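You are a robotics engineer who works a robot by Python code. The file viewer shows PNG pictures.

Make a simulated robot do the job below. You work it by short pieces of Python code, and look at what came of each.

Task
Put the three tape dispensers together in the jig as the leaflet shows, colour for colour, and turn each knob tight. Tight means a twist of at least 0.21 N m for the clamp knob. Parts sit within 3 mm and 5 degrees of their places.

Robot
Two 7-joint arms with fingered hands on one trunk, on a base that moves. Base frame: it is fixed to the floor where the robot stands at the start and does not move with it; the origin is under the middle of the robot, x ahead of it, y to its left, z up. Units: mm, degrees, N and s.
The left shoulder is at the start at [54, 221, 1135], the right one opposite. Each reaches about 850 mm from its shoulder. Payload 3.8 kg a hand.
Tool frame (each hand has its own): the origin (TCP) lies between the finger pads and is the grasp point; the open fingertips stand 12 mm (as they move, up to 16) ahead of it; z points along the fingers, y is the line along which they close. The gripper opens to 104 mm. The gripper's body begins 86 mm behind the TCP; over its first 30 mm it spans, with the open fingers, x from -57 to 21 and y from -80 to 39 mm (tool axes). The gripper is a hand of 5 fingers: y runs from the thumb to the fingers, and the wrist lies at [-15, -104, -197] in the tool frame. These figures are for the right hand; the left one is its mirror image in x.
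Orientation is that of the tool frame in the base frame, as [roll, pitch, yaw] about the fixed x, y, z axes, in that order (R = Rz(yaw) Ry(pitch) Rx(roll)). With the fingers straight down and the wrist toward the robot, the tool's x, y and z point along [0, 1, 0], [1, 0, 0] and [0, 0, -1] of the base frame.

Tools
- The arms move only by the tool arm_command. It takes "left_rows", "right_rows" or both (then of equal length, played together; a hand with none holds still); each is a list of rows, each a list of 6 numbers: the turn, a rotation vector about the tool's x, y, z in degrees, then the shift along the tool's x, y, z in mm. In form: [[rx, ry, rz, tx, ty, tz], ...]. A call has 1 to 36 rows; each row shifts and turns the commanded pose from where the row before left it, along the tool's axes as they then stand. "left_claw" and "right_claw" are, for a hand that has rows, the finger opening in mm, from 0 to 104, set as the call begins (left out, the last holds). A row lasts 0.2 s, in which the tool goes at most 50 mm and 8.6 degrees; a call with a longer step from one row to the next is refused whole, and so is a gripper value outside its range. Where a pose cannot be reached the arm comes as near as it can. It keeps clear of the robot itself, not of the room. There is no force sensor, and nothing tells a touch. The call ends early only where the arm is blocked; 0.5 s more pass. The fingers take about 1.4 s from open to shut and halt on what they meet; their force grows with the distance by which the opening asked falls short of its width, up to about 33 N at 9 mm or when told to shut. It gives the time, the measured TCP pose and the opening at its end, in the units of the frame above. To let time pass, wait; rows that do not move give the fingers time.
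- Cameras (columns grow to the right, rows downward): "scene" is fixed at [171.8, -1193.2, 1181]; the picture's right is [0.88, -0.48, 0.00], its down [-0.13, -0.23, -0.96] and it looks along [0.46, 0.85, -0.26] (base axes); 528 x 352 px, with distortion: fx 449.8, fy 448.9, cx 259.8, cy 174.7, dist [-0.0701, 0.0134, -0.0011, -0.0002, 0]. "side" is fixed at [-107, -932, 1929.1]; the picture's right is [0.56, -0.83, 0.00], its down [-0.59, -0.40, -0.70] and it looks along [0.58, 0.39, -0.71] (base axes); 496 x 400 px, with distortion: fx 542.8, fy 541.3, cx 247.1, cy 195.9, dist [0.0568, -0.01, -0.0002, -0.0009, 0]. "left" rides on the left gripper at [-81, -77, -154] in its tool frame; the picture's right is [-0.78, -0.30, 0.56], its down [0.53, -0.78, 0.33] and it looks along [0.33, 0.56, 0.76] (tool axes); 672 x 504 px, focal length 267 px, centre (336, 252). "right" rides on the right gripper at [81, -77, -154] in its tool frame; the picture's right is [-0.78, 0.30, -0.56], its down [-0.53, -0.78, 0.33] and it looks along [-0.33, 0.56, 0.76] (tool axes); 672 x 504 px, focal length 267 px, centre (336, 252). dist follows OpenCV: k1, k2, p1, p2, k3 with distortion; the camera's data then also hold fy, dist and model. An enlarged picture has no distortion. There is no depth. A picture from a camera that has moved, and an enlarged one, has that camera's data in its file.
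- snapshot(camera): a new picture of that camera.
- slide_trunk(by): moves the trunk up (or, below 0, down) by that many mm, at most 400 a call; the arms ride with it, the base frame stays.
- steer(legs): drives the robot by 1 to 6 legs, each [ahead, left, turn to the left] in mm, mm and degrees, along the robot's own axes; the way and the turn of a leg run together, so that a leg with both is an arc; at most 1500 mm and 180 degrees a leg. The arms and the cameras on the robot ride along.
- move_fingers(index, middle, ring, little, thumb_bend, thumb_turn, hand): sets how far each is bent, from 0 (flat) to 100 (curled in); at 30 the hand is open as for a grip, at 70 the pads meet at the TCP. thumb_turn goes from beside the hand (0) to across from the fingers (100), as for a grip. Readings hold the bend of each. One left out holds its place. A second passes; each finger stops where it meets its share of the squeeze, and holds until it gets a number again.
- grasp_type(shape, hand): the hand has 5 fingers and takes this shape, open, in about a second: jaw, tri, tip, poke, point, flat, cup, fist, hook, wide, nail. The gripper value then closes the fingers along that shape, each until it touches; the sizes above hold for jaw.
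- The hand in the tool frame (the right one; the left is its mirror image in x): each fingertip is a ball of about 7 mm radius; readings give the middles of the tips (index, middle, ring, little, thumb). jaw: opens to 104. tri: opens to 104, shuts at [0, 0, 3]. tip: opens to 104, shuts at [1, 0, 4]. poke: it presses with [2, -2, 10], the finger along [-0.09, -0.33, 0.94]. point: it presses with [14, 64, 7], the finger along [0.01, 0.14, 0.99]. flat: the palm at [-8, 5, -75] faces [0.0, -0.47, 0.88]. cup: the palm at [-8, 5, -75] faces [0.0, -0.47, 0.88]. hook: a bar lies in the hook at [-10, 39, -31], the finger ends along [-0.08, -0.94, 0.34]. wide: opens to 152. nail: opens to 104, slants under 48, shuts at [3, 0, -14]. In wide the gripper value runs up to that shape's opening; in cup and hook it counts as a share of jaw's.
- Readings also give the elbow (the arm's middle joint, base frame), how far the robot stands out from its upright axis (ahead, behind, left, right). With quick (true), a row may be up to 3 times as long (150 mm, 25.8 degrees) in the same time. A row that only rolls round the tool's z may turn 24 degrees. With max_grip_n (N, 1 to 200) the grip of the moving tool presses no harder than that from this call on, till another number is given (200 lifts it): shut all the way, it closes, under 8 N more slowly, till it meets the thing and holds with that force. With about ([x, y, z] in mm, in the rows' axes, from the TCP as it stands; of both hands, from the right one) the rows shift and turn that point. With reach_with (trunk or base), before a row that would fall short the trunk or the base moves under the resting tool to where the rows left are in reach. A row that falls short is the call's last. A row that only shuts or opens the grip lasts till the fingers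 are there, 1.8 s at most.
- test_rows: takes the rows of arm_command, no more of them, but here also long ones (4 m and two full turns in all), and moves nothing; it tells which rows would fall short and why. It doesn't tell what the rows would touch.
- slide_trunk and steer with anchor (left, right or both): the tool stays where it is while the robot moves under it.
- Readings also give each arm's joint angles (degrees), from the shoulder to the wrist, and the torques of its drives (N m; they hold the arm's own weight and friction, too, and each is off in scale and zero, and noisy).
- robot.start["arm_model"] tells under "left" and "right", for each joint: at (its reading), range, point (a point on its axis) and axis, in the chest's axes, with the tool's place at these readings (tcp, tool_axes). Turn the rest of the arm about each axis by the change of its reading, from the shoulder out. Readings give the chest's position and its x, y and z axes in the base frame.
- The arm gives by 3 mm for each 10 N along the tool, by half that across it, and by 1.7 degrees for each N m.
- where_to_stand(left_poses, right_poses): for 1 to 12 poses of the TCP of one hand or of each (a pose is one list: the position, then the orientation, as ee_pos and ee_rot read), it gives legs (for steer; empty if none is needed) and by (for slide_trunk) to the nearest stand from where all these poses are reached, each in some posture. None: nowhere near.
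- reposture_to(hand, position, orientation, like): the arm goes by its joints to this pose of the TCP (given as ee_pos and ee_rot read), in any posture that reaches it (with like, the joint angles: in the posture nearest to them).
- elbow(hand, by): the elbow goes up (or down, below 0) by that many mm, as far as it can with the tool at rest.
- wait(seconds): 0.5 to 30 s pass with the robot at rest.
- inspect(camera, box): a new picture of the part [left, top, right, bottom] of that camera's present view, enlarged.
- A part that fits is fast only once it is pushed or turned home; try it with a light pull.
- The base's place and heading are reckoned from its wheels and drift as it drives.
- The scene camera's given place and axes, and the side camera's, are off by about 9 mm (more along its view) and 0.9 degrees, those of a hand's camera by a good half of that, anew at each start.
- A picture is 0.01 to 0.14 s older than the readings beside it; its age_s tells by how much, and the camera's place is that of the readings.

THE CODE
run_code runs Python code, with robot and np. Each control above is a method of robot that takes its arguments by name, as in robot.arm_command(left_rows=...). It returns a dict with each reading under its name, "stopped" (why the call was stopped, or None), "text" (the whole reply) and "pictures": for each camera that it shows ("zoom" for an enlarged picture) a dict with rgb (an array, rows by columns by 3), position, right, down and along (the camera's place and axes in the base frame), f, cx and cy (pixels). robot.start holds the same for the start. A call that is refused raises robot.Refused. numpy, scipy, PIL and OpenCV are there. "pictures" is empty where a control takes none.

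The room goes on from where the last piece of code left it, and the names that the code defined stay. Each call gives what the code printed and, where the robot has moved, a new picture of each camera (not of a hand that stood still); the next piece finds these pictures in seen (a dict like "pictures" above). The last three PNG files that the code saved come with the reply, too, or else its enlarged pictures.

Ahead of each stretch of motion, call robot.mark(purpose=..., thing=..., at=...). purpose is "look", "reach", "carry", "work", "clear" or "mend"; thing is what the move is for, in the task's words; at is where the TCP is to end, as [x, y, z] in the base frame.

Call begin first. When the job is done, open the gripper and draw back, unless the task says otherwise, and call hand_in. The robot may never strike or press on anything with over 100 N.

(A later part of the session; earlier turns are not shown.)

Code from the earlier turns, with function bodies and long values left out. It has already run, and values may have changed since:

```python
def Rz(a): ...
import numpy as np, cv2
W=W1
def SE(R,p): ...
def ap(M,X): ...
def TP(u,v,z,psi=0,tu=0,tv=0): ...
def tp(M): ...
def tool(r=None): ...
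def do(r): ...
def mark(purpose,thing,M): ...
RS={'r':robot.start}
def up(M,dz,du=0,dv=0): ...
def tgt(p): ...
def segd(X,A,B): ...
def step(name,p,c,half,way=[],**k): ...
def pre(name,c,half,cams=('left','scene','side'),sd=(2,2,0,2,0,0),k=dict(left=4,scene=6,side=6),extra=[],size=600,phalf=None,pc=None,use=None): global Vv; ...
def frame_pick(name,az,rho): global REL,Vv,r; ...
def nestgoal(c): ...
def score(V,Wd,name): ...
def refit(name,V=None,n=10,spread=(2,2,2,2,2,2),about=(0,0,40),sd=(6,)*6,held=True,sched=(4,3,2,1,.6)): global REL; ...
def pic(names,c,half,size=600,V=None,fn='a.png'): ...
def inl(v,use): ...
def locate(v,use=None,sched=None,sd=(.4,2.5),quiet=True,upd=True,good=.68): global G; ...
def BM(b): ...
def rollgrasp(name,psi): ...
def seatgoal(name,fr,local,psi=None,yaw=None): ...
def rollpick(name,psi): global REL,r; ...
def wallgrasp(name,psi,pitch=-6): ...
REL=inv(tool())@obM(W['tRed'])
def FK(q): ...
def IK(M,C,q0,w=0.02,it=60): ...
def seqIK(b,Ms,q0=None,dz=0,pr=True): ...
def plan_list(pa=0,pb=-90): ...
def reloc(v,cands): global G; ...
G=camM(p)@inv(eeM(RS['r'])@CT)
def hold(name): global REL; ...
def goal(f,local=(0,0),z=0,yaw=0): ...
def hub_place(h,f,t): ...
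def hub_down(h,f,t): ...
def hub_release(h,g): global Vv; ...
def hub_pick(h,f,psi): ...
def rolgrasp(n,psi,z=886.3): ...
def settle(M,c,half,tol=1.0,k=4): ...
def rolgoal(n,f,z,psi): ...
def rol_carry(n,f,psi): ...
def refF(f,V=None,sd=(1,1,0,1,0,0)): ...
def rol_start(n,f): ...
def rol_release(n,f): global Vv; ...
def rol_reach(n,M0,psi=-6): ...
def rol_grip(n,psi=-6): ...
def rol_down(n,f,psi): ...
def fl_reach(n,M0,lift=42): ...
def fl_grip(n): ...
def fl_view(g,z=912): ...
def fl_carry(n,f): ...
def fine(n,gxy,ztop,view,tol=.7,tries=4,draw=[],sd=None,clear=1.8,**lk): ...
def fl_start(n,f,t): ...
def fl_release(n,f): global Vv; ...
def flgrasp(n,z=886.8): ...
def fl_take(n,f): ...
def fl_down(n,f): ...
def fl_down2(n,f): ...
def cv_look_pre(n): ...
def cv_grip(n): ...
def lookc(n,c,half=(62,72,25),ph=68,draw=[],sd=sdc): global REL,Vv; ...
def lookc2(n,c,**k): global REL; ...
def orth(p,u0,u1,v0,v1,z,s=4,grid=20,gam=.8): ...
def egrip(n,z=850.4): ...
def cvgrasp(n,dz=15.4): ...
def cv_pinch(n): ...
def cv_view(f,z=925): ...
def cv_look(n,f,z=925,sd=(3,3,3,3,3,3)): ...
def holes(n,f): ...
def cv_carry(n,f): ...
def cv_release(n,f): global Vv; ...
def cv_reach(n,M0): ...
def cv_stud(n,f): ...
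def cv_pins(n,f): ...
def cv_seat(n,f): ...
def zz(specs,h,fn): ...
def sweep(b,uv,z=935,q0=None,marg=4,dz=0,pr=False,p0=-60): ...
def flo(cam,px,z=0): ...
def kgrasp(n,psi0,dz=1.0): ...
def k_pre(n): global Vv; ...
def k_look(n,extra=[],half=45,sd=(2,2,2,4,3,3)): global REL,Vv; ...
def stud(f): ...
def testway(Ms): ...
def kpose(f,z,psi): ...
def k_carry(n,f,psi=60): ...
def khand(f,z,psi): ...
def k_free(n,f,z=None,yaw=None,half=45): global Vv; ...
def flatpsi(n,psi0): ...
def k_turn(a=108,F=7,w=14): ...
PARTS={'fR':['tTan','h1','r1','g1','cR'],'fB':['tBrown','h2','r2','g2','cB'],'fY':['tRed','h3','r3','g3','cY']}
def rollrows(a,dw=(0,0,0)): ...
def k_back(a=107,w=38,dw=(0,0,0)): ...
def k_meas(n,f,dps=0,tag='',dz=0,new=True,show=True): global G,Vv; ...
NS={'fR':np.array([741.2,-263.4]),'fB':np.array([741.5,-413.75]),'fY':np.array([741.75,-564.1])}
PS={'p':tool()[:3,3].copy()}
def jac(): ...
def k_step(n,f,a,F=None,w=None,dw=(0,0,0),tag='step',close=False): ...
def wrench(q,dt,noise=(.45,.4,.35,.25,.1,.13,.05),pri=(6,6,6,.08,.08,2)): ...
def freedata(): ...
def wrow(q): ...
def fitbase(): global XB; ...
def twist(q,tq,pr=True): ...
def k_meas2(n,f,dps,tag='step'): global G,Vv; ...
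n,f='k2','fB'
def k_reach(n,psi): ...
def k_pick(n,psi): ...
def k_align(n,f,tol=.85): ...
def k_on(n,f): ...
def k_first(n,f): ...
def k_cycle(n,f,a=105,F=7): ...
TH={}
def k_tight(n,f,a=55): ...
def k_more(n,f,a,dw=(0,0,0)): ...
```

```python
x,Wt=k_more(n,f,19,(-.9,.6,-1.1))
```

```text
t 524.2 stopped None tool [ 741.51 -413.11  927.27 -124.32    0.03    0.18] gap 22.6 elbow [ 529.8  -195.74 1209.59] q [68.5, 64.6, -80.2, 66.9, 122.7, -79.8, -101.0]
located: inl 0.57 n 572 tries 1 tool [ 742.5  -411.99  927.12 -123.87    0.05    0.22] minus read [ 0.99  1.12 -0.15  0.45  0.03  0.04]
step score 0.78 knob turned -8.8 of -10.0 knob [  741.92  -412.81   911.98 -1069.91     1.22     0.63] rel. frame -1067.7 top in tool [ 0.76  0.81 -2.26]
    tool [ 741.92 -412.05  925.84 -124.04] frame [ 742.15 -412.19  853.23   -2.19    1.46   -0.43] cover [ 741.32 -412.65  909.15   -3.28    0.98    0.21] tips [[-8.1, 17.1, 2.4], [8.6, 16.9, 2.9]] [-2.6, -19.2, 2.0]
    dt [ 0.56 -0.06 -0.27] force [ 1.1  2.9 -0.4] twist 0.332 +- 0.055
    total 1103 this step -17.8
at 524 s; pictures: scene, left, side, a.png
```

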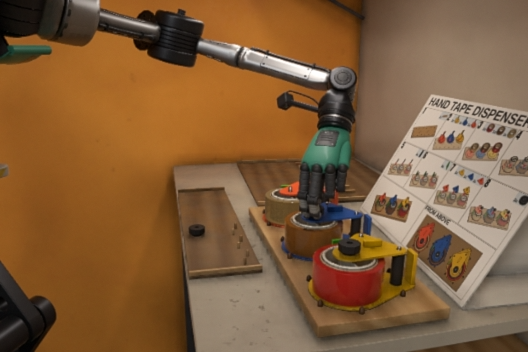

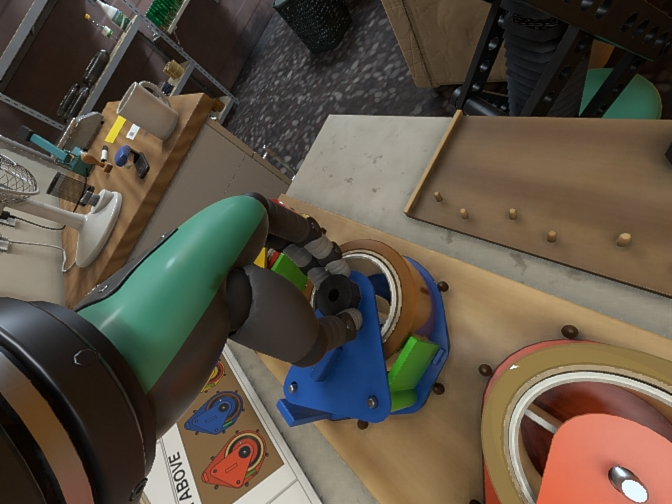

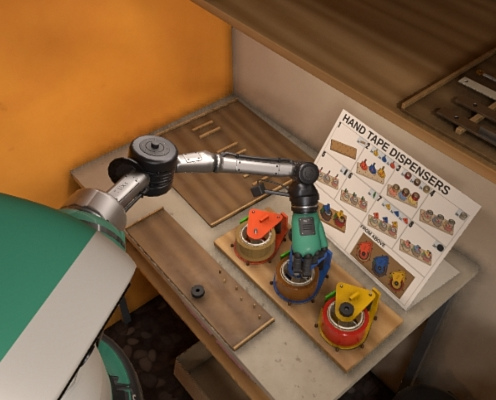

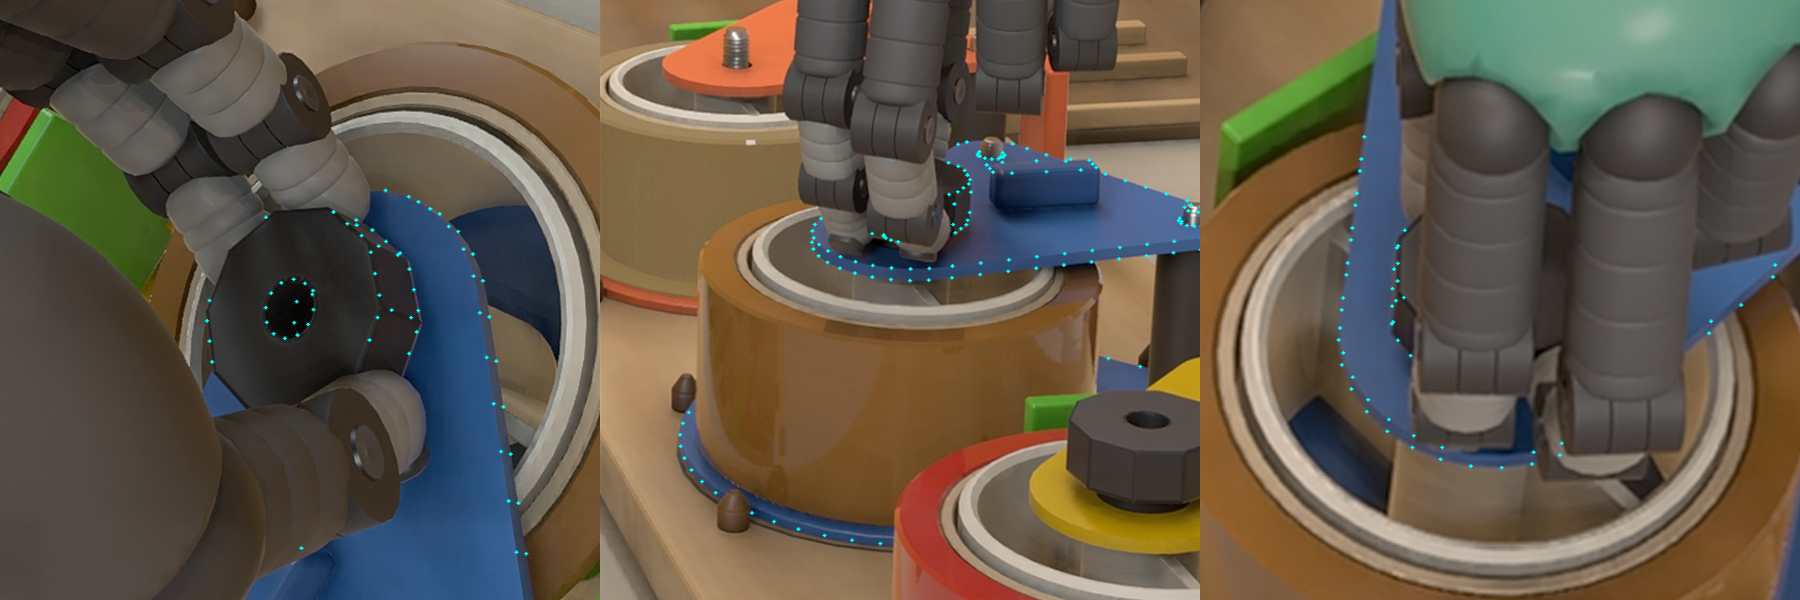

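```python
x,Wt=k_more(n,f,7,(0,.3,-.3))
```

```text
t 525.0 stopped None tool [ 742.51 -410.83  925.94 -131.04    0.13   -0.05] gap 22.5 elbow [ 534.53 -208.47 1204.75] q [69.1, 61.7, -80.0, 63.2, 121.3, -84.9, -106.9]
located: inl 0.58 n 554 tries 1 tool [ 742.2  -411.52  925.57 -131.01    0.13   -0.06] minus read [-0.31 -0.69 -0.37  0.04 -0.01 -0.01]
step score 0.80 knob turned -6.4 of -7.0 knob [  741.87  -412.5    911.8  -1076.34     0.74     0.63] rel. frame -1074.2 top in tool [ 0.95  0.74 -2.41]
    tool [ 741.83 -411.51  925.51 -131.08] frame [ 742.34 -412.25  852.72   -2.11    1.3    -0.74] cover [ 741.29 -412.3   908.89   -3.36    0.72    0.16] tips [[-8.6, 16.9, 3.0], [8.6, 16.9, 2.9]] [-1.9, -18.8, 2.9]
    dt [ 0.59 -0.2  -0.27] force [ 0.8  3.1 -0.4] twist 0.348 +- 0.055
    total 1110 this step -6.4
at 525 s; pictures: scene, left, side, a.png
```

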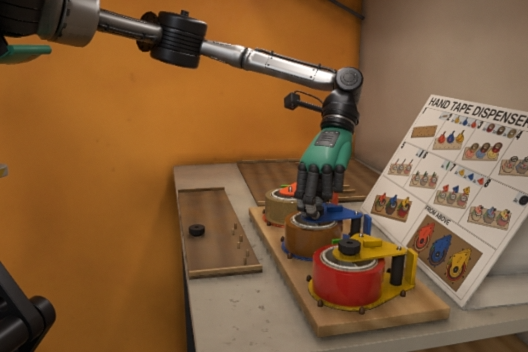

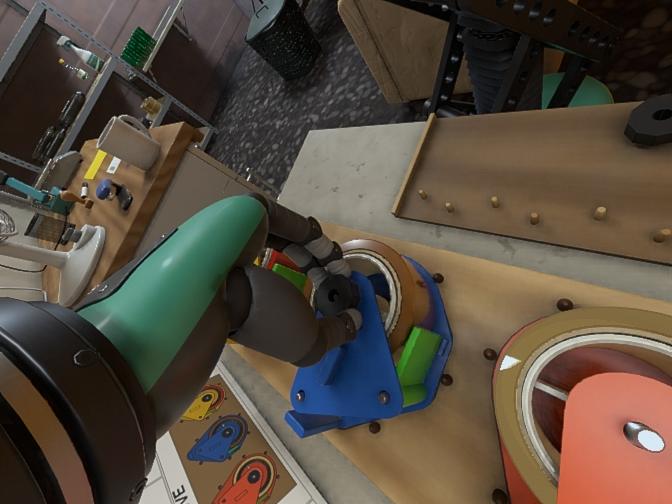

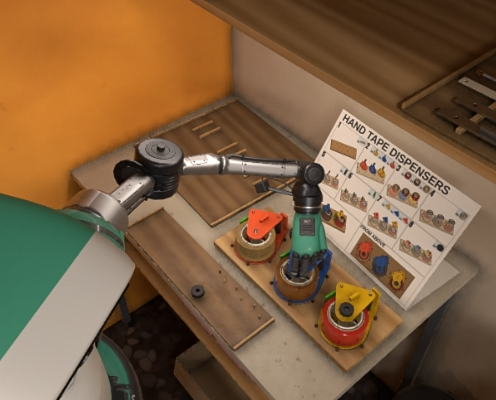

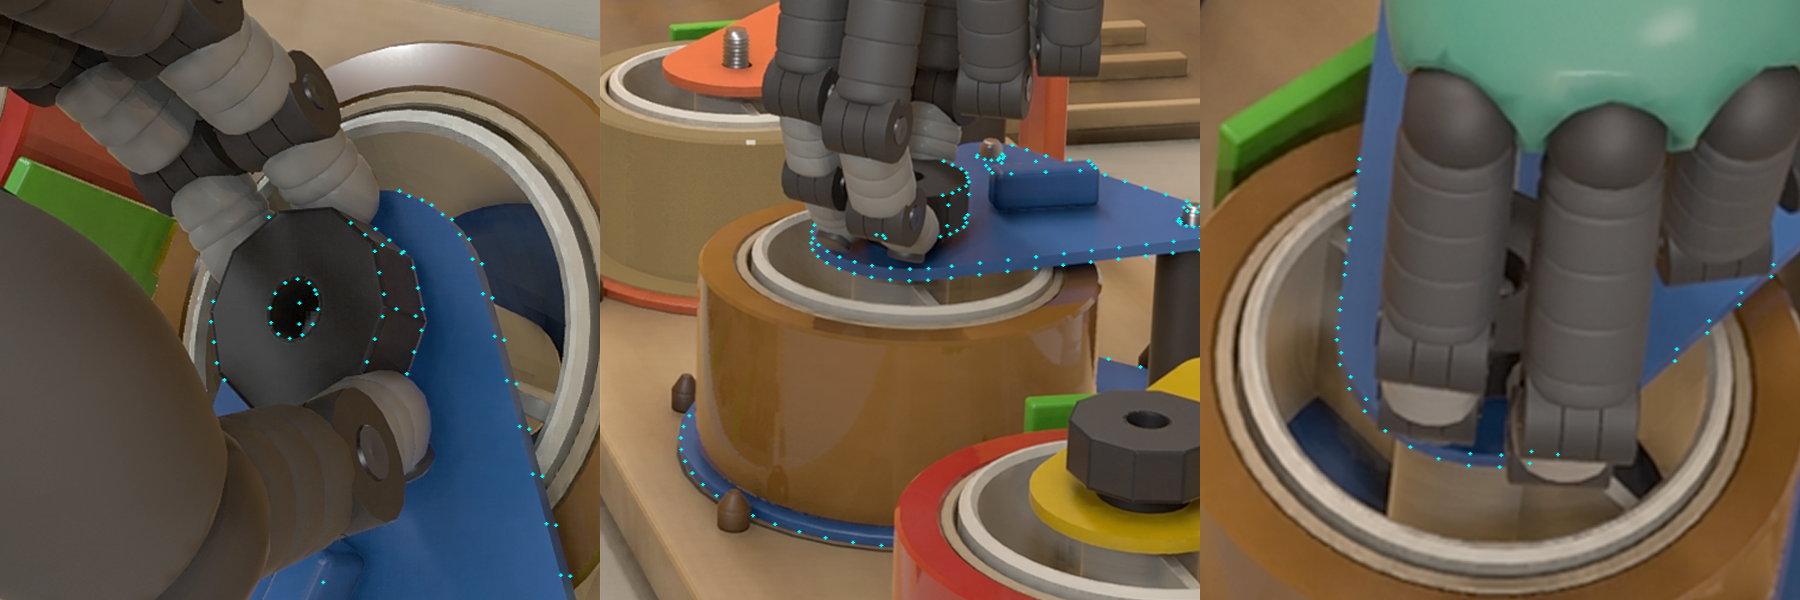

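```python
def k_leave(n,f,Wt,back=6):
    M=tool(); mark('clear','clamp knob',up(M,30)); rel=Wt[n]['p'][3]-Wt[f]['p'][3]
    do(robot.arm_command(left_rows=[[0]*6,[0,0,-back/3,0,0,-3],[0,0,-back/3,0,0,-6],[0,0,-back/3,0,0,-9]],left_claw=36))
    for k in [f]+PARTS[f]: W[k]=dict(W[k],p=np.r_[Wt[k]['p'][:2],W[k]['p'][2],Wt[k]['p'][3],0,0])
    W[f]['p'][2]=853.2
    out=k_meas(n,f,0,'free'); print('knob rel. frame',W[n]['p'][3]-W[f]['p'][3],'under load',rel); twist(RS['r']['left_joint angles'],RS['r']['left_joint torques']); return out
k_leave(n,f,Wt)
```

```text
t 527.1 stopped None tool [ 742.83 -412.47  942.52 -125.78    0.49   -0.15] gap 37.4 elbow [ 526.91 -194.23 1209.76] q [69.6, 64.6, -78.8, 67.2, 121.7, -82.9, -100.6]
located: inl 0.71 n 638 tries 1 tool [ 742.37 -412.34  942.58 -125.88    0.35    0.32] minus read [-0.46  0.14  0.07 -0.11 -0.15  0.46]
free score 0.76 lag 2.1 knob [  741.35  -412.79   911.16 -1074.24     0.56    -0.04] above cover -0.02 top in tool [-0.01  0.82 15.36]
    tool [ 741.89 -412.39  942.65 -126.02] frame [ 741.57 -412.81  853.24   -1.84   -0.02   -0.04] cover [908.15  -2.51  -0.     0.07] tq [12.18, 3.84, 7.81, 0.22, 0.73, -0.32, -0.13]
knob rel. frame -1072.3972423147793 under load -1074.2263716728148
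    dt [-0.04 -0.07 -0.02] force [-0.3 -0.1  0. ] twist 0.029 +- 0.055
at 527 s; pictures: scene, left, side, a.png
```

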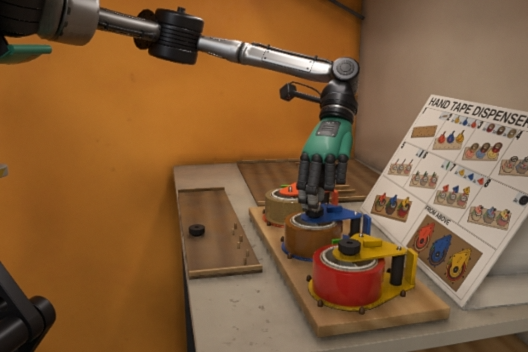

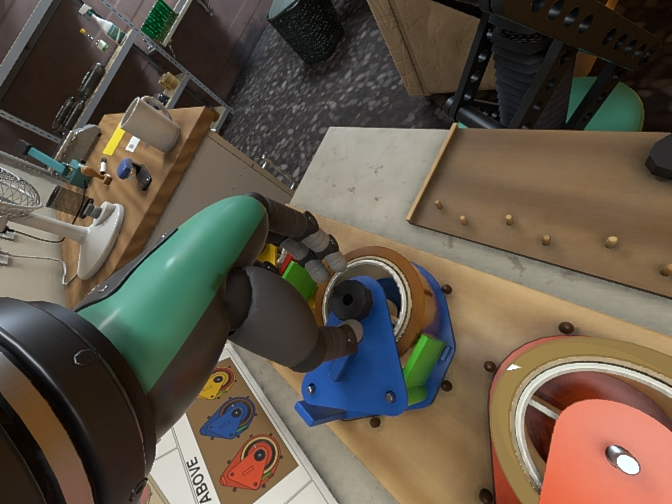

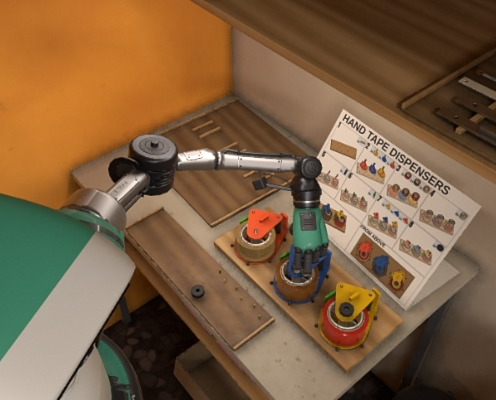

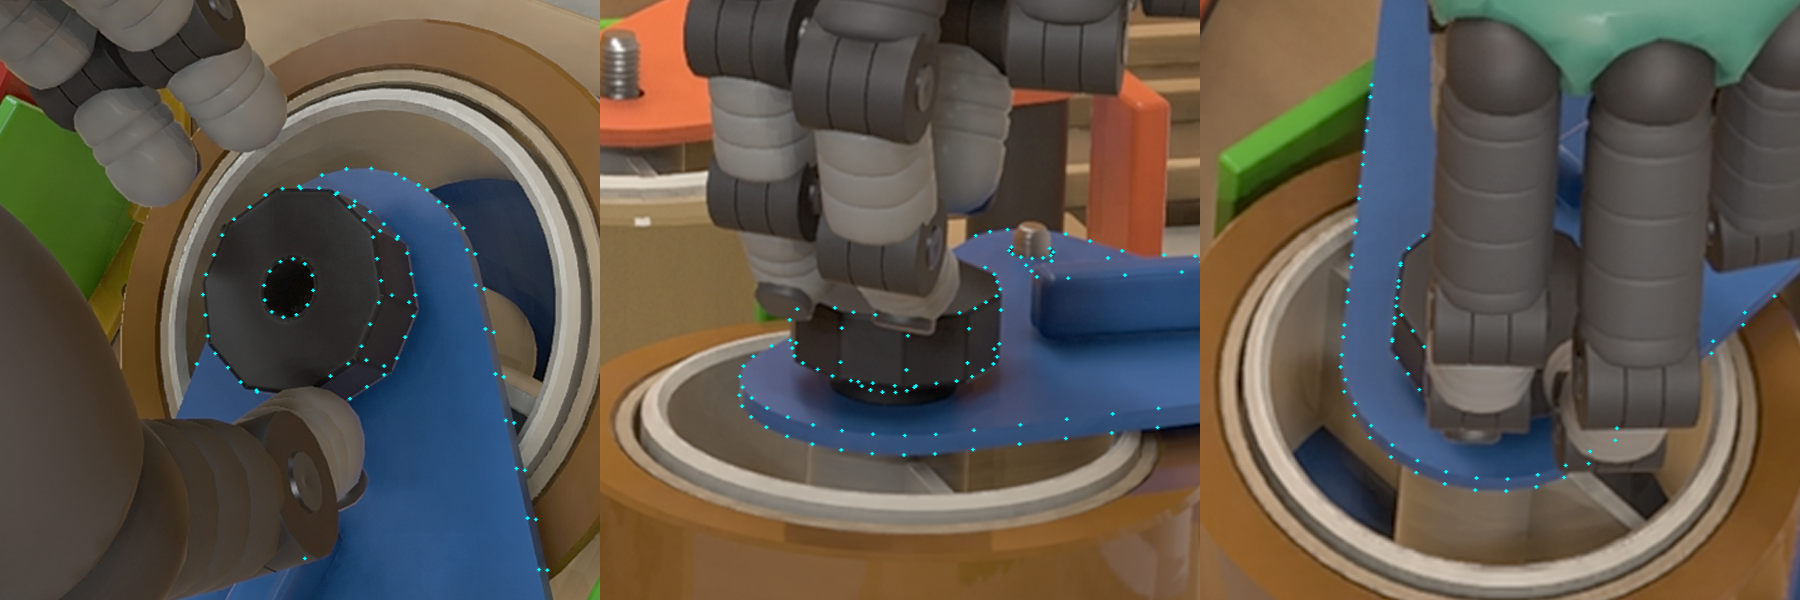

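```python
n,f='k1','fR'
k_reach(n,-89)
ok=k_pick(n,-89); print(ok)
if ok: k_carry(n,f,-19)
```

```text
every row is in reach
t 529.5 stopped None tool [ 550.67 -276.73  870.67  -89.12    0.     -0.49] gap 37.4 elbow [ 354.82  -62.33 1300.5 ] q [61.2, 111.8, -104.5, 115.2, 137.0, -35.4, -98.3]
located: inl 0.67 n 199 tries 9 tool [ 550.81 -275.74  871.66  -89.16   -0.07   -0.43] minus read [ 0.14  0.99  0.98 -0.04 -0.08  0.06]
 view 0 left n 58 inl 0.97 med 0.15
 view 1 scene n 40 inl 0.78 med 0.17
 view 2 side n 36 inl 0.61 med 0.26
  k1 [ 550.26 -276.21  838.08   -0.11    0.      0.  ] sd [0.09 0.11 0.78]
off [ -0.56   0.03 -17.25]
t 530.8 stopped None tool [ 547.99 -276.14  852.96  -90.26    0.12    0.17] gap 37.4 elbow [ 368.41  -65.4  1293.47] q [61.5, 108.7, -107.1, 112.6, 138.3, -34.5, -101.0]
t 532.3 stopped None tool [ 548.02 -276.24  853.06  -90.26    0.12    0.17] gap 28.6 elbow [ 368.41  -65.4  1293.47] q [61.5, 108.7, -107.1, 112.7, 138.3, -34.5, -101.0]
located: inl 0.83 n 23 tries 1 tool [ 548.11 -276.14  852.9   -90.3     0.18    0.17] minus read [ 0.09  0.1  -0.16 -0.04  0.06  0.  ]
 view 0 left n 45 inl 0.98 med 0.06
 view 1 scene n 3 inl 1.00 med 0.07
 view 2 side n 22 inl 0.82 med 0.16
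  k1 [ 549.64 -278.66  838.35   -1.01    0.62    2.46] sd [0.24 0.34 0.21 1.05 1.11 0.91]
moved in hand [ 0.53  2.46 -0.86 -0.7  -2.57  0.43]
score 0.76 knob top in tool [ 2.24  2.68 -1.58] tips [[-8.3, 20.5, 3.5], [9.5, 20.4, 3.9]] [-0.5, -19.8, 1.8]
True
every row is in reach
t 535.8 stopped None tool [ 739.48 -263.76  941.77  -18.81    1.78   -1.18] gap 24.7 elbow [ 483.79 -204.87 1428.86] q [-24.7, 134.5, -34.8, 111.1, 133.2, 13.4, 1.3]
located: inl 0.87 n 770 tries 1 tool [ 738.97 -264.61  942.61  -19.11    1.87   -1.21] minus read [-0.51 -0.86  0.84 -0.3   0.09 -0.04]
 view 0 left n 78 inl 0.95 med 0.16
 view 1 scene n 94 inl 0.86 med 0.14
 view 2 side n 120 inl 0.85 med 0.14
  k1 [ 741.74 -262.43  927.5    70.72    2.17   -0.88] sd [0.2  0.17 0.12 0.82 0.51 0.64]
moved in hand [ 0.01 -2.47  0.55  0.83  0.8  -0.66]
score 0.73 knob top in tool [ 2.35  1.88 -0.9 ] tips [[-8.1, 18.4, 3.6], [9.3, 19.9, 4.9]] [-1.9, -19.1, 2.6]
knob minus stud [0.85 1.06 5.63] tilt [ 2.17 -0.88]
at 536 s; pictures: scene, left, side, a.png
```

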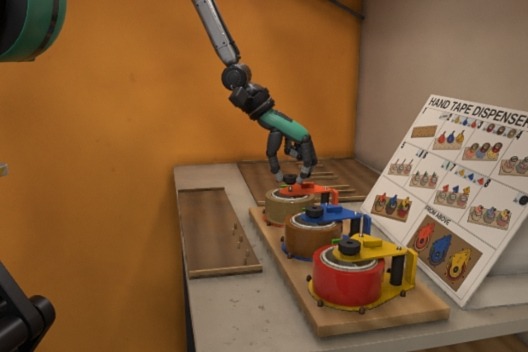

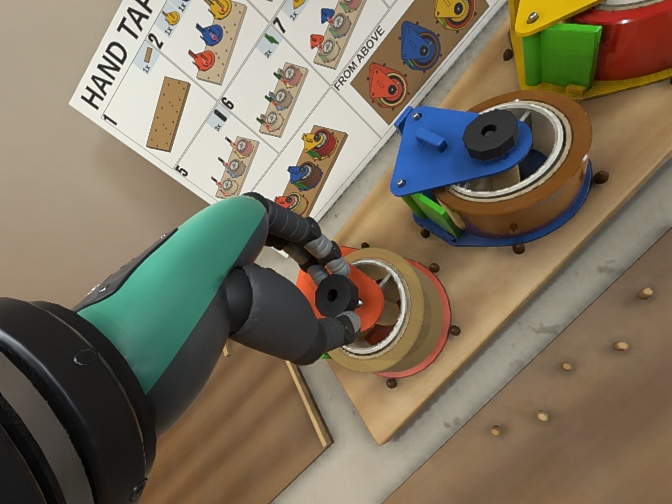

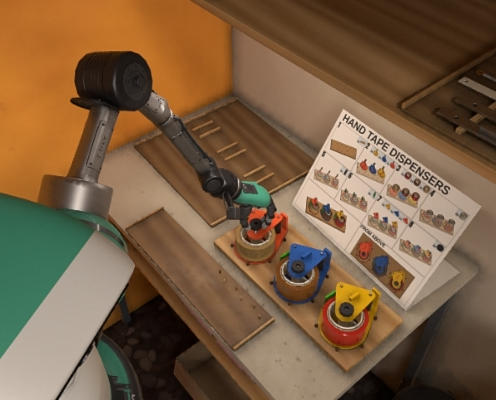

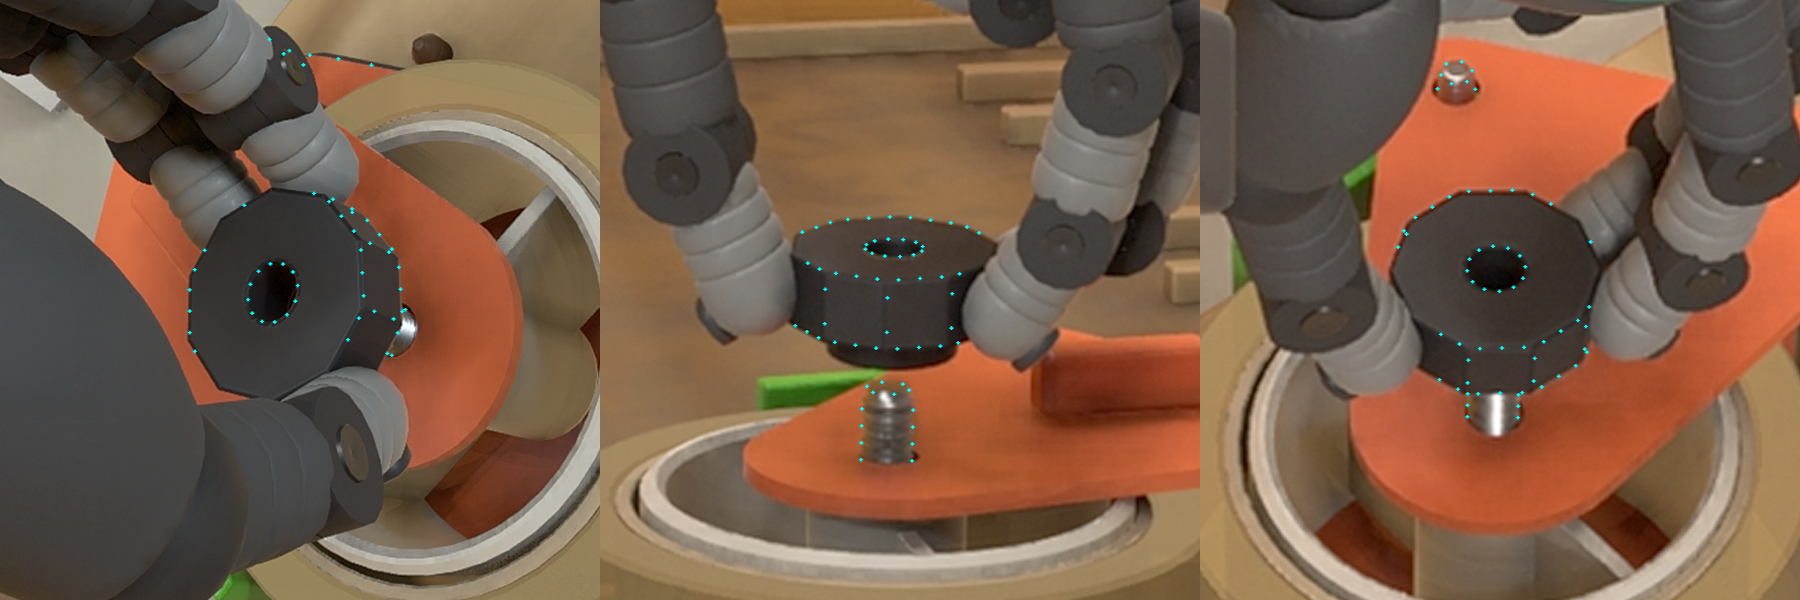

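```python
print(RS['r']['text'][:900])
s_=stud(f); r=RS['r']; C=G@SE(np.array(r['chest axes']).T,r['chest position'])
q=np.array(r['left_joint angles'])
for ps in list(range(-19,-125,-8))+list(range(-115,-15,8)):
    q,err,P=IK(TP(s_[0],s_[1],929,ps),C,q)
    if (ps+19)%24==0: print(ps,np.round(q).astype(int),'err %.1f'%err,np.round(P[3]))
print(testway([TP(s_[0],s_[1],929,-19)]+[TP(s_[0],s_[1],929,-19-21*i) for i in(1,2,3,4,5,4,3,2,1,0,1,2,3,4,5)])[:300])
```

```text
time_s: 535.8
left_ee_pos: [637.2, -450.7, 938.7]
left_ee_rot: [179.4, -2.1, 55.4]
left_finger_gap: 24.7
left_shape: tri
left_bend: [60.0, 60.0, 100.0, 100.0, 61.0, 100.0]
left_fingertips: [[-8.1, 18.4, 3.6], [9.3, 19.9, 4.9], [24.9, -5.2, -64.9], [37.4, -6.1, -70.5], [-1.9, -19.1, 2.6]]
left_joint angles: [-24.7, 134.5, -34.8, 111.1, 133.2, 13.4, 1.3]
left_joint torques: [6.96, 9.87, 3.1, -3.32, 0.06, 0.75, -0.05]
left_elbow: [406.6, -324.4, 1425.5]
right_ee_pos: [-101.4, -1114.6, 1101.0]
right_ee_rot: [180.0, -0.2, 44.5]
right_finger_gap: 103.6
right_shape: jaw
right_bend: [30.0, 30.0, 30.0, 30.0, 30.0, 97.0]
right_fingertips: [[5.3, 58.2, 3.3], [-10.7, 58.7, 4.2], [-27.8, 59.4, 0.3], [-42.9, 57.0, -18.9], [0.0, -58.9, 2.1]]
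right_joint angles: [-9.3, 44.1, 50.8, 123.8, 62.2, -99.7, -4.3]
right_joint torques: [4.78, 10.9, 5.38, 3.1, 0.16, 0.77, 0.02]
right_elbow: [-312.3, -853.1, 1071.
-19 [-24 129 -33 108 131  10   1] err 0.0 [ 484. -184. 1411.]
-43 [ 26 103 -60  99 127 -21 -40] err 0.0 [ 422.  -87. 1315.]
-67 [ 37  97 -64  87 139 -42 -74] err 0.0 [ 433.  -89. 1282.]
-91 [ 40  87 -60  74 135 -64 -93] err 0.0 [ 456. -106. 1247.]
-115 [  47   77  -58   62  124  -85 -109] err 0.0 [ 484. -136. 1215.]
-115 [  47   77  -58   62  124  -85 -109] err 0.0 [ 484. -136. 1215.]
-91 [ 39  87 -59  74 135 -64 -92] err 0.0 [ 456. -106. 1247.]
-67 [ 35  97 -63  87 139 -42 -74] err 0.0 [ 433.  -90. 1282.]
-43 [ 27 103 -60  99 127 -21 -40] err 0.0 [ 421.  -86. 1314.]
-19 [-25 130 -33 108 129  11   3] err 0.0 [ 486. -187. 1412.]
every row is in reach
left fingertips at the last pose, as now bent (base frame): [[619.0, -456.0, 920.0], [630.0, -470.0, 920.0], [659.0, -466.0, 989.0], [668.0, -474.0, 994.0], [654.0, -436.0, 921.0]]
at 536 s; pictures: scene, side
```

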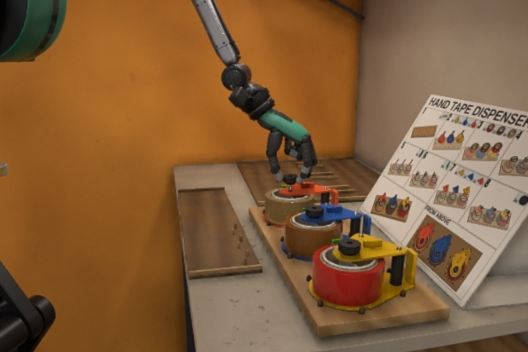

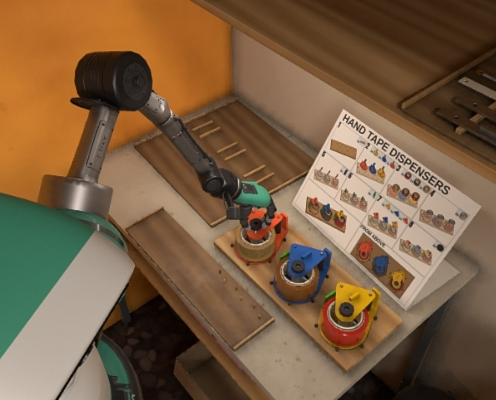

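```python
k_on(n,f)
```

```text
view 0 left n 35 inl 0.94 med 0.09
 view 1 scene n 46 inl 0.80 med 0.15
 view 2 side n 73 inl 0.92 med 0.16
  fR [ 741.12 -263.32  853.21    0.57    0.      0.  ] sd [0.08 0.11 0.11]
knob minus stud [0.62 0.89 5.63] tilt [ 2.17 -0.88]
t 536.6 stopped None tool [ 737.1  -264.61  938.91  -19.1     0.43    0.13] gap 24.7 elbow [ 476.72 -185.06 1422.91] q [-22.0, 130.6, -34.8, 109.6, 130.2, 9.5, 1.9]
located: inl 0.89 n 727 tries 1 tool [ 738.06 -264.65  939.57  -18.7     0.29    0.21] minus read [ 0.96 -0.04  0.66  0.4  -0.15  0.08]
 view 0 left n 70 inl 0.96 med 0.12
 view 1 scene n 92 inl 0.84 med 0.10
 view 2 side n 119 inl 0.87 med 0.12
  k1 [ 740.42 -262.98  924.38   71.06    0.26    0.39] sd [0.2  0.18 0.12 0.83 0.53 0.66]
moved in hand [-0.26  0.26 -0.07 -0.12 -0.01  0.03]
score 0.77 knob top in tool [ 2.3   1.82 -0.94] tips [[-8.1, 18.4, 3.6], [9.3, 19.9, 4.9]] [-1.9, -19.1, 2.6]
 view 0 left n 30 inl 0.93 med 0.12
 view 1 scene n 48 inl 0.77 med 0.21
 view 2 side n 75 inl 0.85 med 0.15
  fR [ 741.04 -263.35  853.21    0.56    0.      0.  ] sd [0.08 0.11 0.12]
knob minus stud [-0.62  0.37  2.51] tilt [0.26 0.39]
t 537.7 stopped None tool [ 739.68 -263.46  931.17  -18.7     0.38    0.18] gap 24.7 elbow [ 483.86 -189.68 1415.3 ] q [-24.5, 130.1, -33.7, 108.7, 130.7, 10.7, 1.6]
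located: inl 0.89 n 689 tries 1 tool [ 738.74 -264.88  931.3   -18.71    0.34    0.19] minus read [-0.94 -1.42  0.13 -0.   -0.04  0.01]
 view 0 left n 74 inl 0.93 med 0.14
 view 1 scene n 90 inl 0.80 med 0.10
 view 2 side n 119 inl 0.88 med 0.12
  k1 [ 741.2  -263.12  915.98   71.09    0.55    0.5 ] sd [0.21 0.17 0.12 0.82 0.5  0.64]
moved in hand [ 0.2  -0.18  0.04  0.11 -0.07 -0.13]
score 0.74 knob top in tool [ 2.36  1.94 -0.81] tips [[-8.1, 18.4, 3.6], [9.3, 19.9, 4.9]] [-1.9, -19.1, 2.6]
 view 0 left n 30 inl 0.93 med 0.11
 view 1 scene n 43 inl 0.72 med 0.16
 view 2 side n 71 inl 0.93 med 0.15
  fR [ 741.11 -263.34  853.21    0.55    0.      0.  ] sd [0.08 0.11 0.12]
knob minus stud [ 0.09  0.22 -5.89] tilt [0.55 0.5 ]
    dt [-0.02  0.17 -0.03] force [ 0.1  0.8 -0.1] twist 0.042 +- 0.074
at 538 s; pictures: scene, left, side, a.png
```

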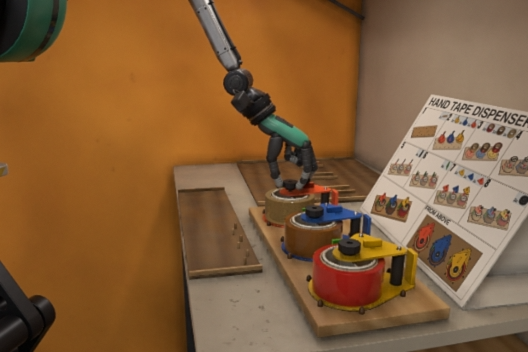

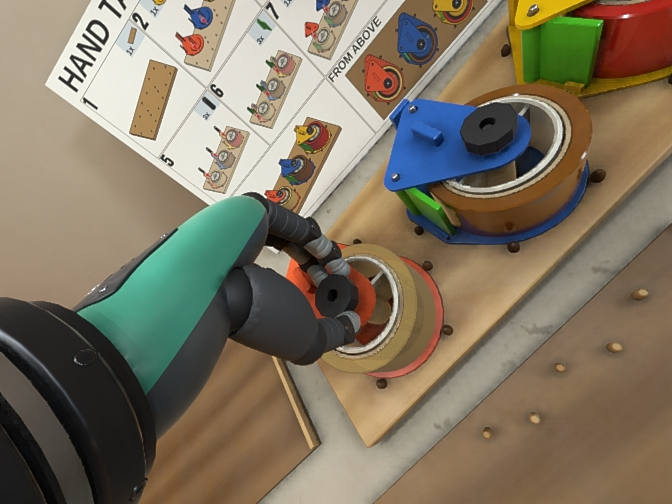

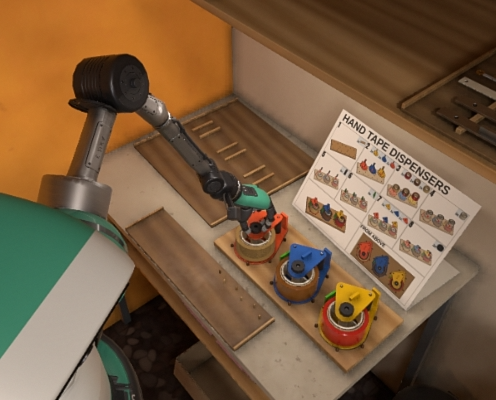

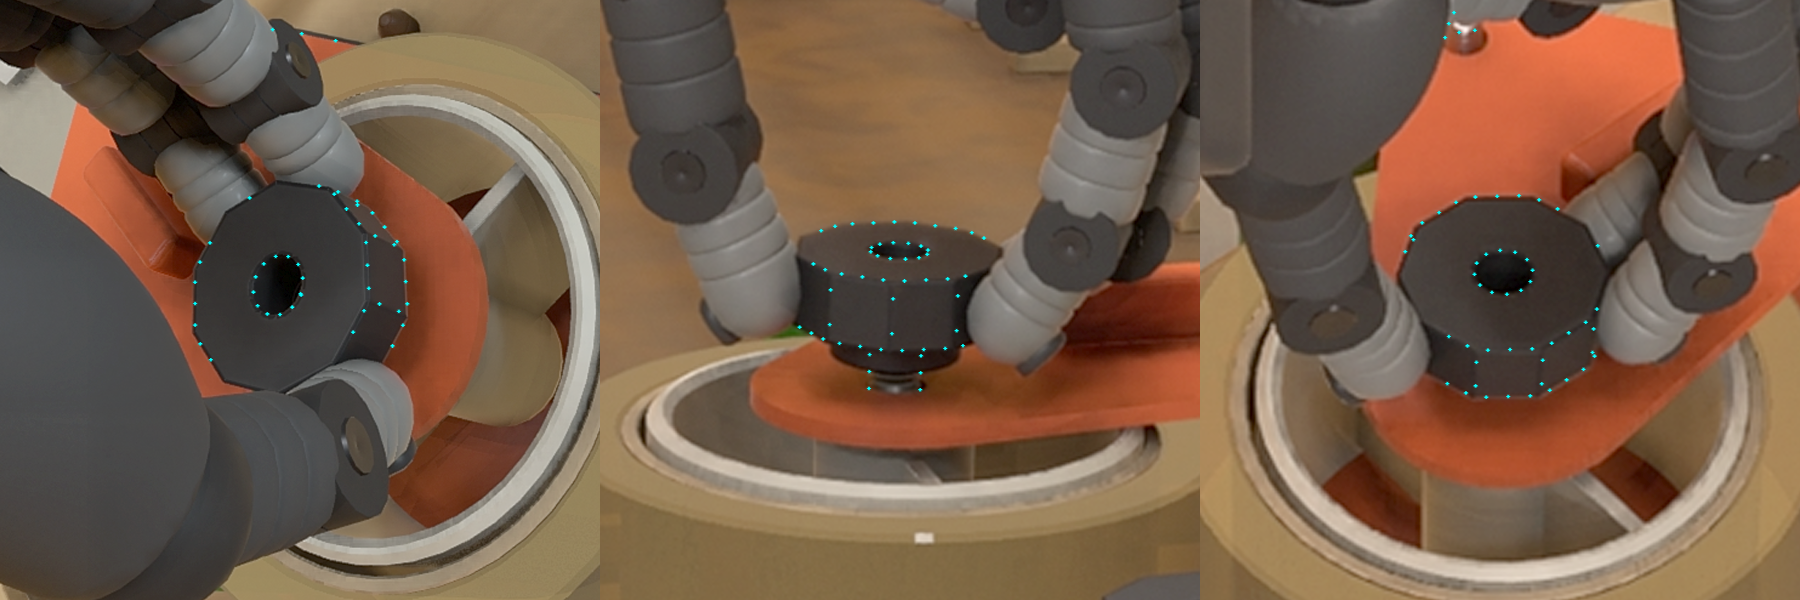

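```python
mark('work','clamp knob',tool()); a=tp(tool())[3]+122; TH[n]=W[n]['p'][3]-W[f]['p'][3]
k=.8*np.r_[REL[:2,3],0]; m=6; sh=k-Rz(a/m)@k
rows=[[0,0,0,0,0,1.5]]+[[0,0,float(a/m),float(sh[0]),float(sh[1]),.08]]*m
try: do(robot.arm_command(left_rows=rows))
except robot.Refused as e:
    print(e); m=13; sh=k-Rz(a/m)@k; do(robot.arm_command(left_rows=[[0,0,0,0,0,1.5]]+[[0,0,float(a/m),float(sh[0]),float(sh[1]),.04]]*m))
k_meas(n,f,-a,'turn',dz=-1.6); twist(RS['r']['left_joint angles'],RS['r']['left_joint torques'])
```

```text
t 540.1 stopped None tool [ 739.01 -262.21  929.09 -122.41   -0.21   -0.04] gap 24.0 elbow [ 491.22 -148.84 1209.55] q [48.7, 74.1, -57.6, 58.5, 120.0, -90.7, -115.4]
located: inl 0.73 n 543 tries 1 tool [ 739.56 -260.59  928.32 -122.14   -0.22   -0.05] minus read [ 0.55  1.62 -0.77  0.26 -0.01 -0.01]
turn score 0.82 lag -0.9 knob [ 741.19 -264.22  914.13  -33.14    0.25    0.15] above cover 2.87 top in tool [ 3.07  1.88 -1.57]
    tool [ 739.64 -261.07  928.68 -122.15] frame [ 741.29 -263.99  853.2    -0.34    0.03   -0.01] cover [908.23   0.02  -0.26   0.42] tq [8.3, 8.62, 7.15, -0.4, 0.38, -0.27, -0.11]
    dt [-0.35  0.16  0.  ] force [-0.  -1.8  0.2] twist -0.034 +- 0.055
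at 540 s; pictures: scene, left, side, a.png
```

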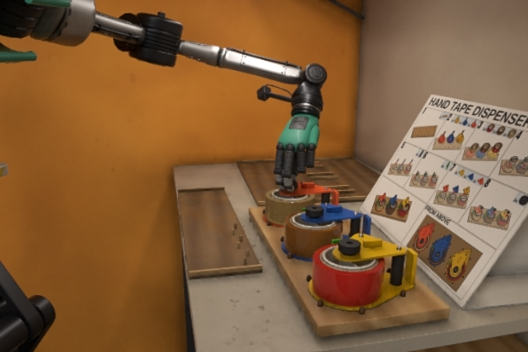

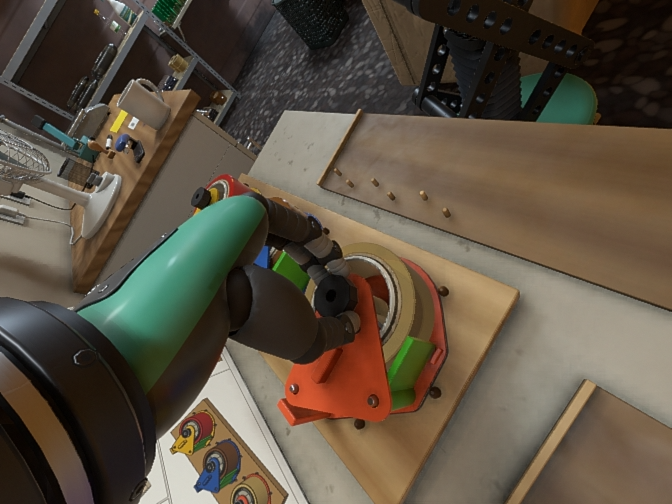

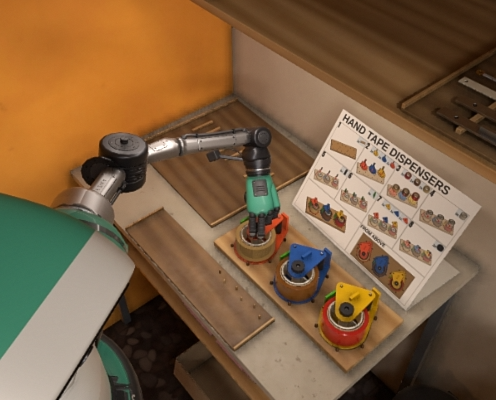

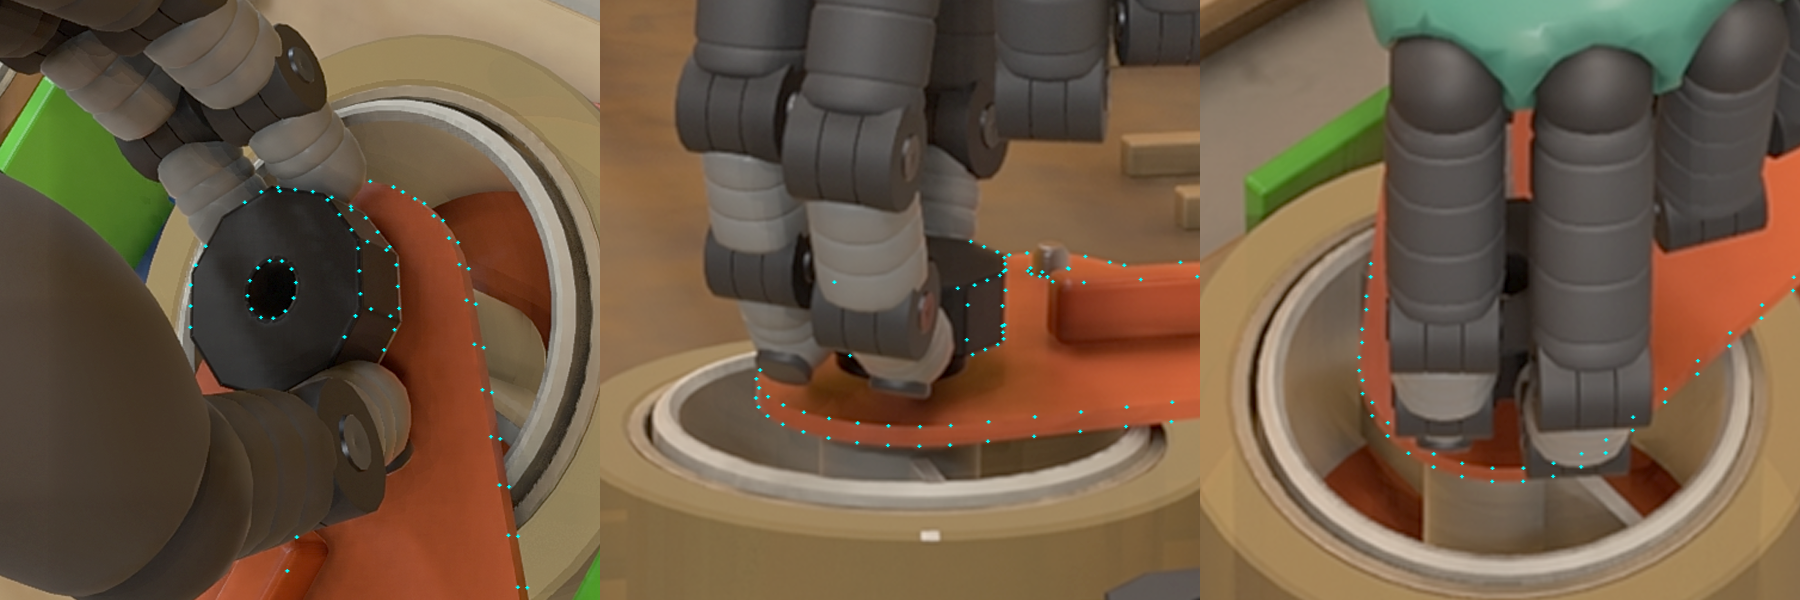

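```python
r=RS['r']; C=G@SE(np.array(r['chest axes']).T,r['chest position']); s_=stud(f)
def swivel(q,M,dz):
    q=q.copy(); z0=ap(C,FK(q)[1])[3,2]
    for it in range(200):
        Mq,P,A=FK(q); J=np.vstack([np.cross(A,Mq[:3,3]-P).T,A.T*250]); nv=np.linalg.svd(J)[2][-1]
        z=ap(C,P)[3,2]
        if z<=z0+dz: break
        if ap(C,FK(q+nv)[1])[3,2]>z: nv=-nv
        q,_,_=IK(M,C,q+1.5*nv,it=8)
    return q
for dz in(0,-40,-70,-100):
    q=swivel(np.array(r['left_joint angles']),tool(),dz); print(dz,np.round(q).astype(int))
    out=[]
    for ps in range(-122,-10,7):
        q,err,P=IK(TP(s_[0],s_[1],929,ps),C,q); out.append((ps,q.copy(),P[3]))
    for o in out[6::3]: print('    ',o[0],np.round(o[1]).astype(int),np.round(o[2]))
```

```text
0 [  49   74  -58   58  120  -91 -115]
     -80 [ 37  92 -60  80 138 -54 -85] [ 444. -101. 1264.]
     -59 [ 34  99 -63  91 138 -35 -66] [ 427.  -91. 1293.]
     -38 [ 22 105 -57 101 122 -17 -30] [ 422.  -93. 1323.]
     -17 [-26 130 -33 108 133  12   1] [ 488. -194. 1414.]
-40 [  29   66  -23   58  103  -99 -112]
     -80 [  2  93 -28  80 141 -53 -87] [ 448. -104. 1272.]
     -59 [ 23 100 -54  91 143 -34 -69] [ 431.  -95. 1301.]
     -38 [ 10 107 -48 101 133 -14 -38] [ 431. -102. 1338.]
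     -17 [-24 128 -33 108 140  10  -9] [ 482. -183. 1410.]
-70 [  25   58   -5   58   89 -106 -111]
     -80 [ -7  94 -21  80 144 -52 -88] [ 450. -105. 1277.]
     -59 [ 23 100 -54  91 143 -34 -69] [ 431.  -95. 1301.]
     -38 [ 10 107 -48 101 133 -14 -38] [ 431. -102. 1338.]
     -17 [-24 128 -33 108 140  10  -8] [ 482. -183. 1410.]
-100 [  25   50    8   58   75 -113 -113]
     -80 [-25  80  13  80 121 -62 -78] [ 428.  -97. 1218.]
     -59 [-41  72  33  91 105 -52 -51] [ 390.  -83. 1197.]
     -38 [-41  63  36 101  81 -49 -19] [ 360.  -81. 1170.]
     -17 [-40  60  36 108  56 -51  16] [ 348.  -83. 1158.]
at 540 s; pictures: none, as the robot has not moved
```

```python
e=np.r_[.5*(NS[f]+W[n]['p'][:2])+[-.3,-.2],929.4]-tool()[:3,3]; print(e); R_=tool()[:3,:3]
do(robot.arm_command(left_rows=[[0]*6,[0,0,-8.4,*map(float,R_.T@e)]]+[[0,0,-23.9,0,0,0]]*4,left_claw=38))
k_meas(n,f,0,'back'); PS['p']=tool()[:3,3].copy()
```

```text
[ 1.26 -2.94  0.72]
t 543.6 stopped None tool [ 742.1  -265.98  927.77  -18.05   -0.03    0.05] gap 36.9 elbow [ 430.12 -104.97 1346.56] q [9.0, 108.7, -47.4, 108.0, 56.8, -14.9, 54.6]
located: inl 0.89 n 713 tries 1 tool [ 740.47 -263.98  927.98  -18.21   -0.05   -0.11] minus read [-1.63  2.    0.2  -0.16 -0.02 -0.16]
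back score 0.74 lag -0.3 knob [ 741.22 -264.09  914.2   -33.42   -0.39    0.37] above cover 2.96 top in tool [ 0.26  0.82 -2.34]
    tool [ 740.47 -263.97  927.98  -18.22] frame [ 741.31 -263.94  853.17   -0.29    0.05    0.01] cover [908.21   0.06  -0.28   0.41] tq [4.82, 12.1, 7.11, -1.76, -0.17, 0.3, -0.16]
at 544 s; pictures: scene, left, side, a.png
```

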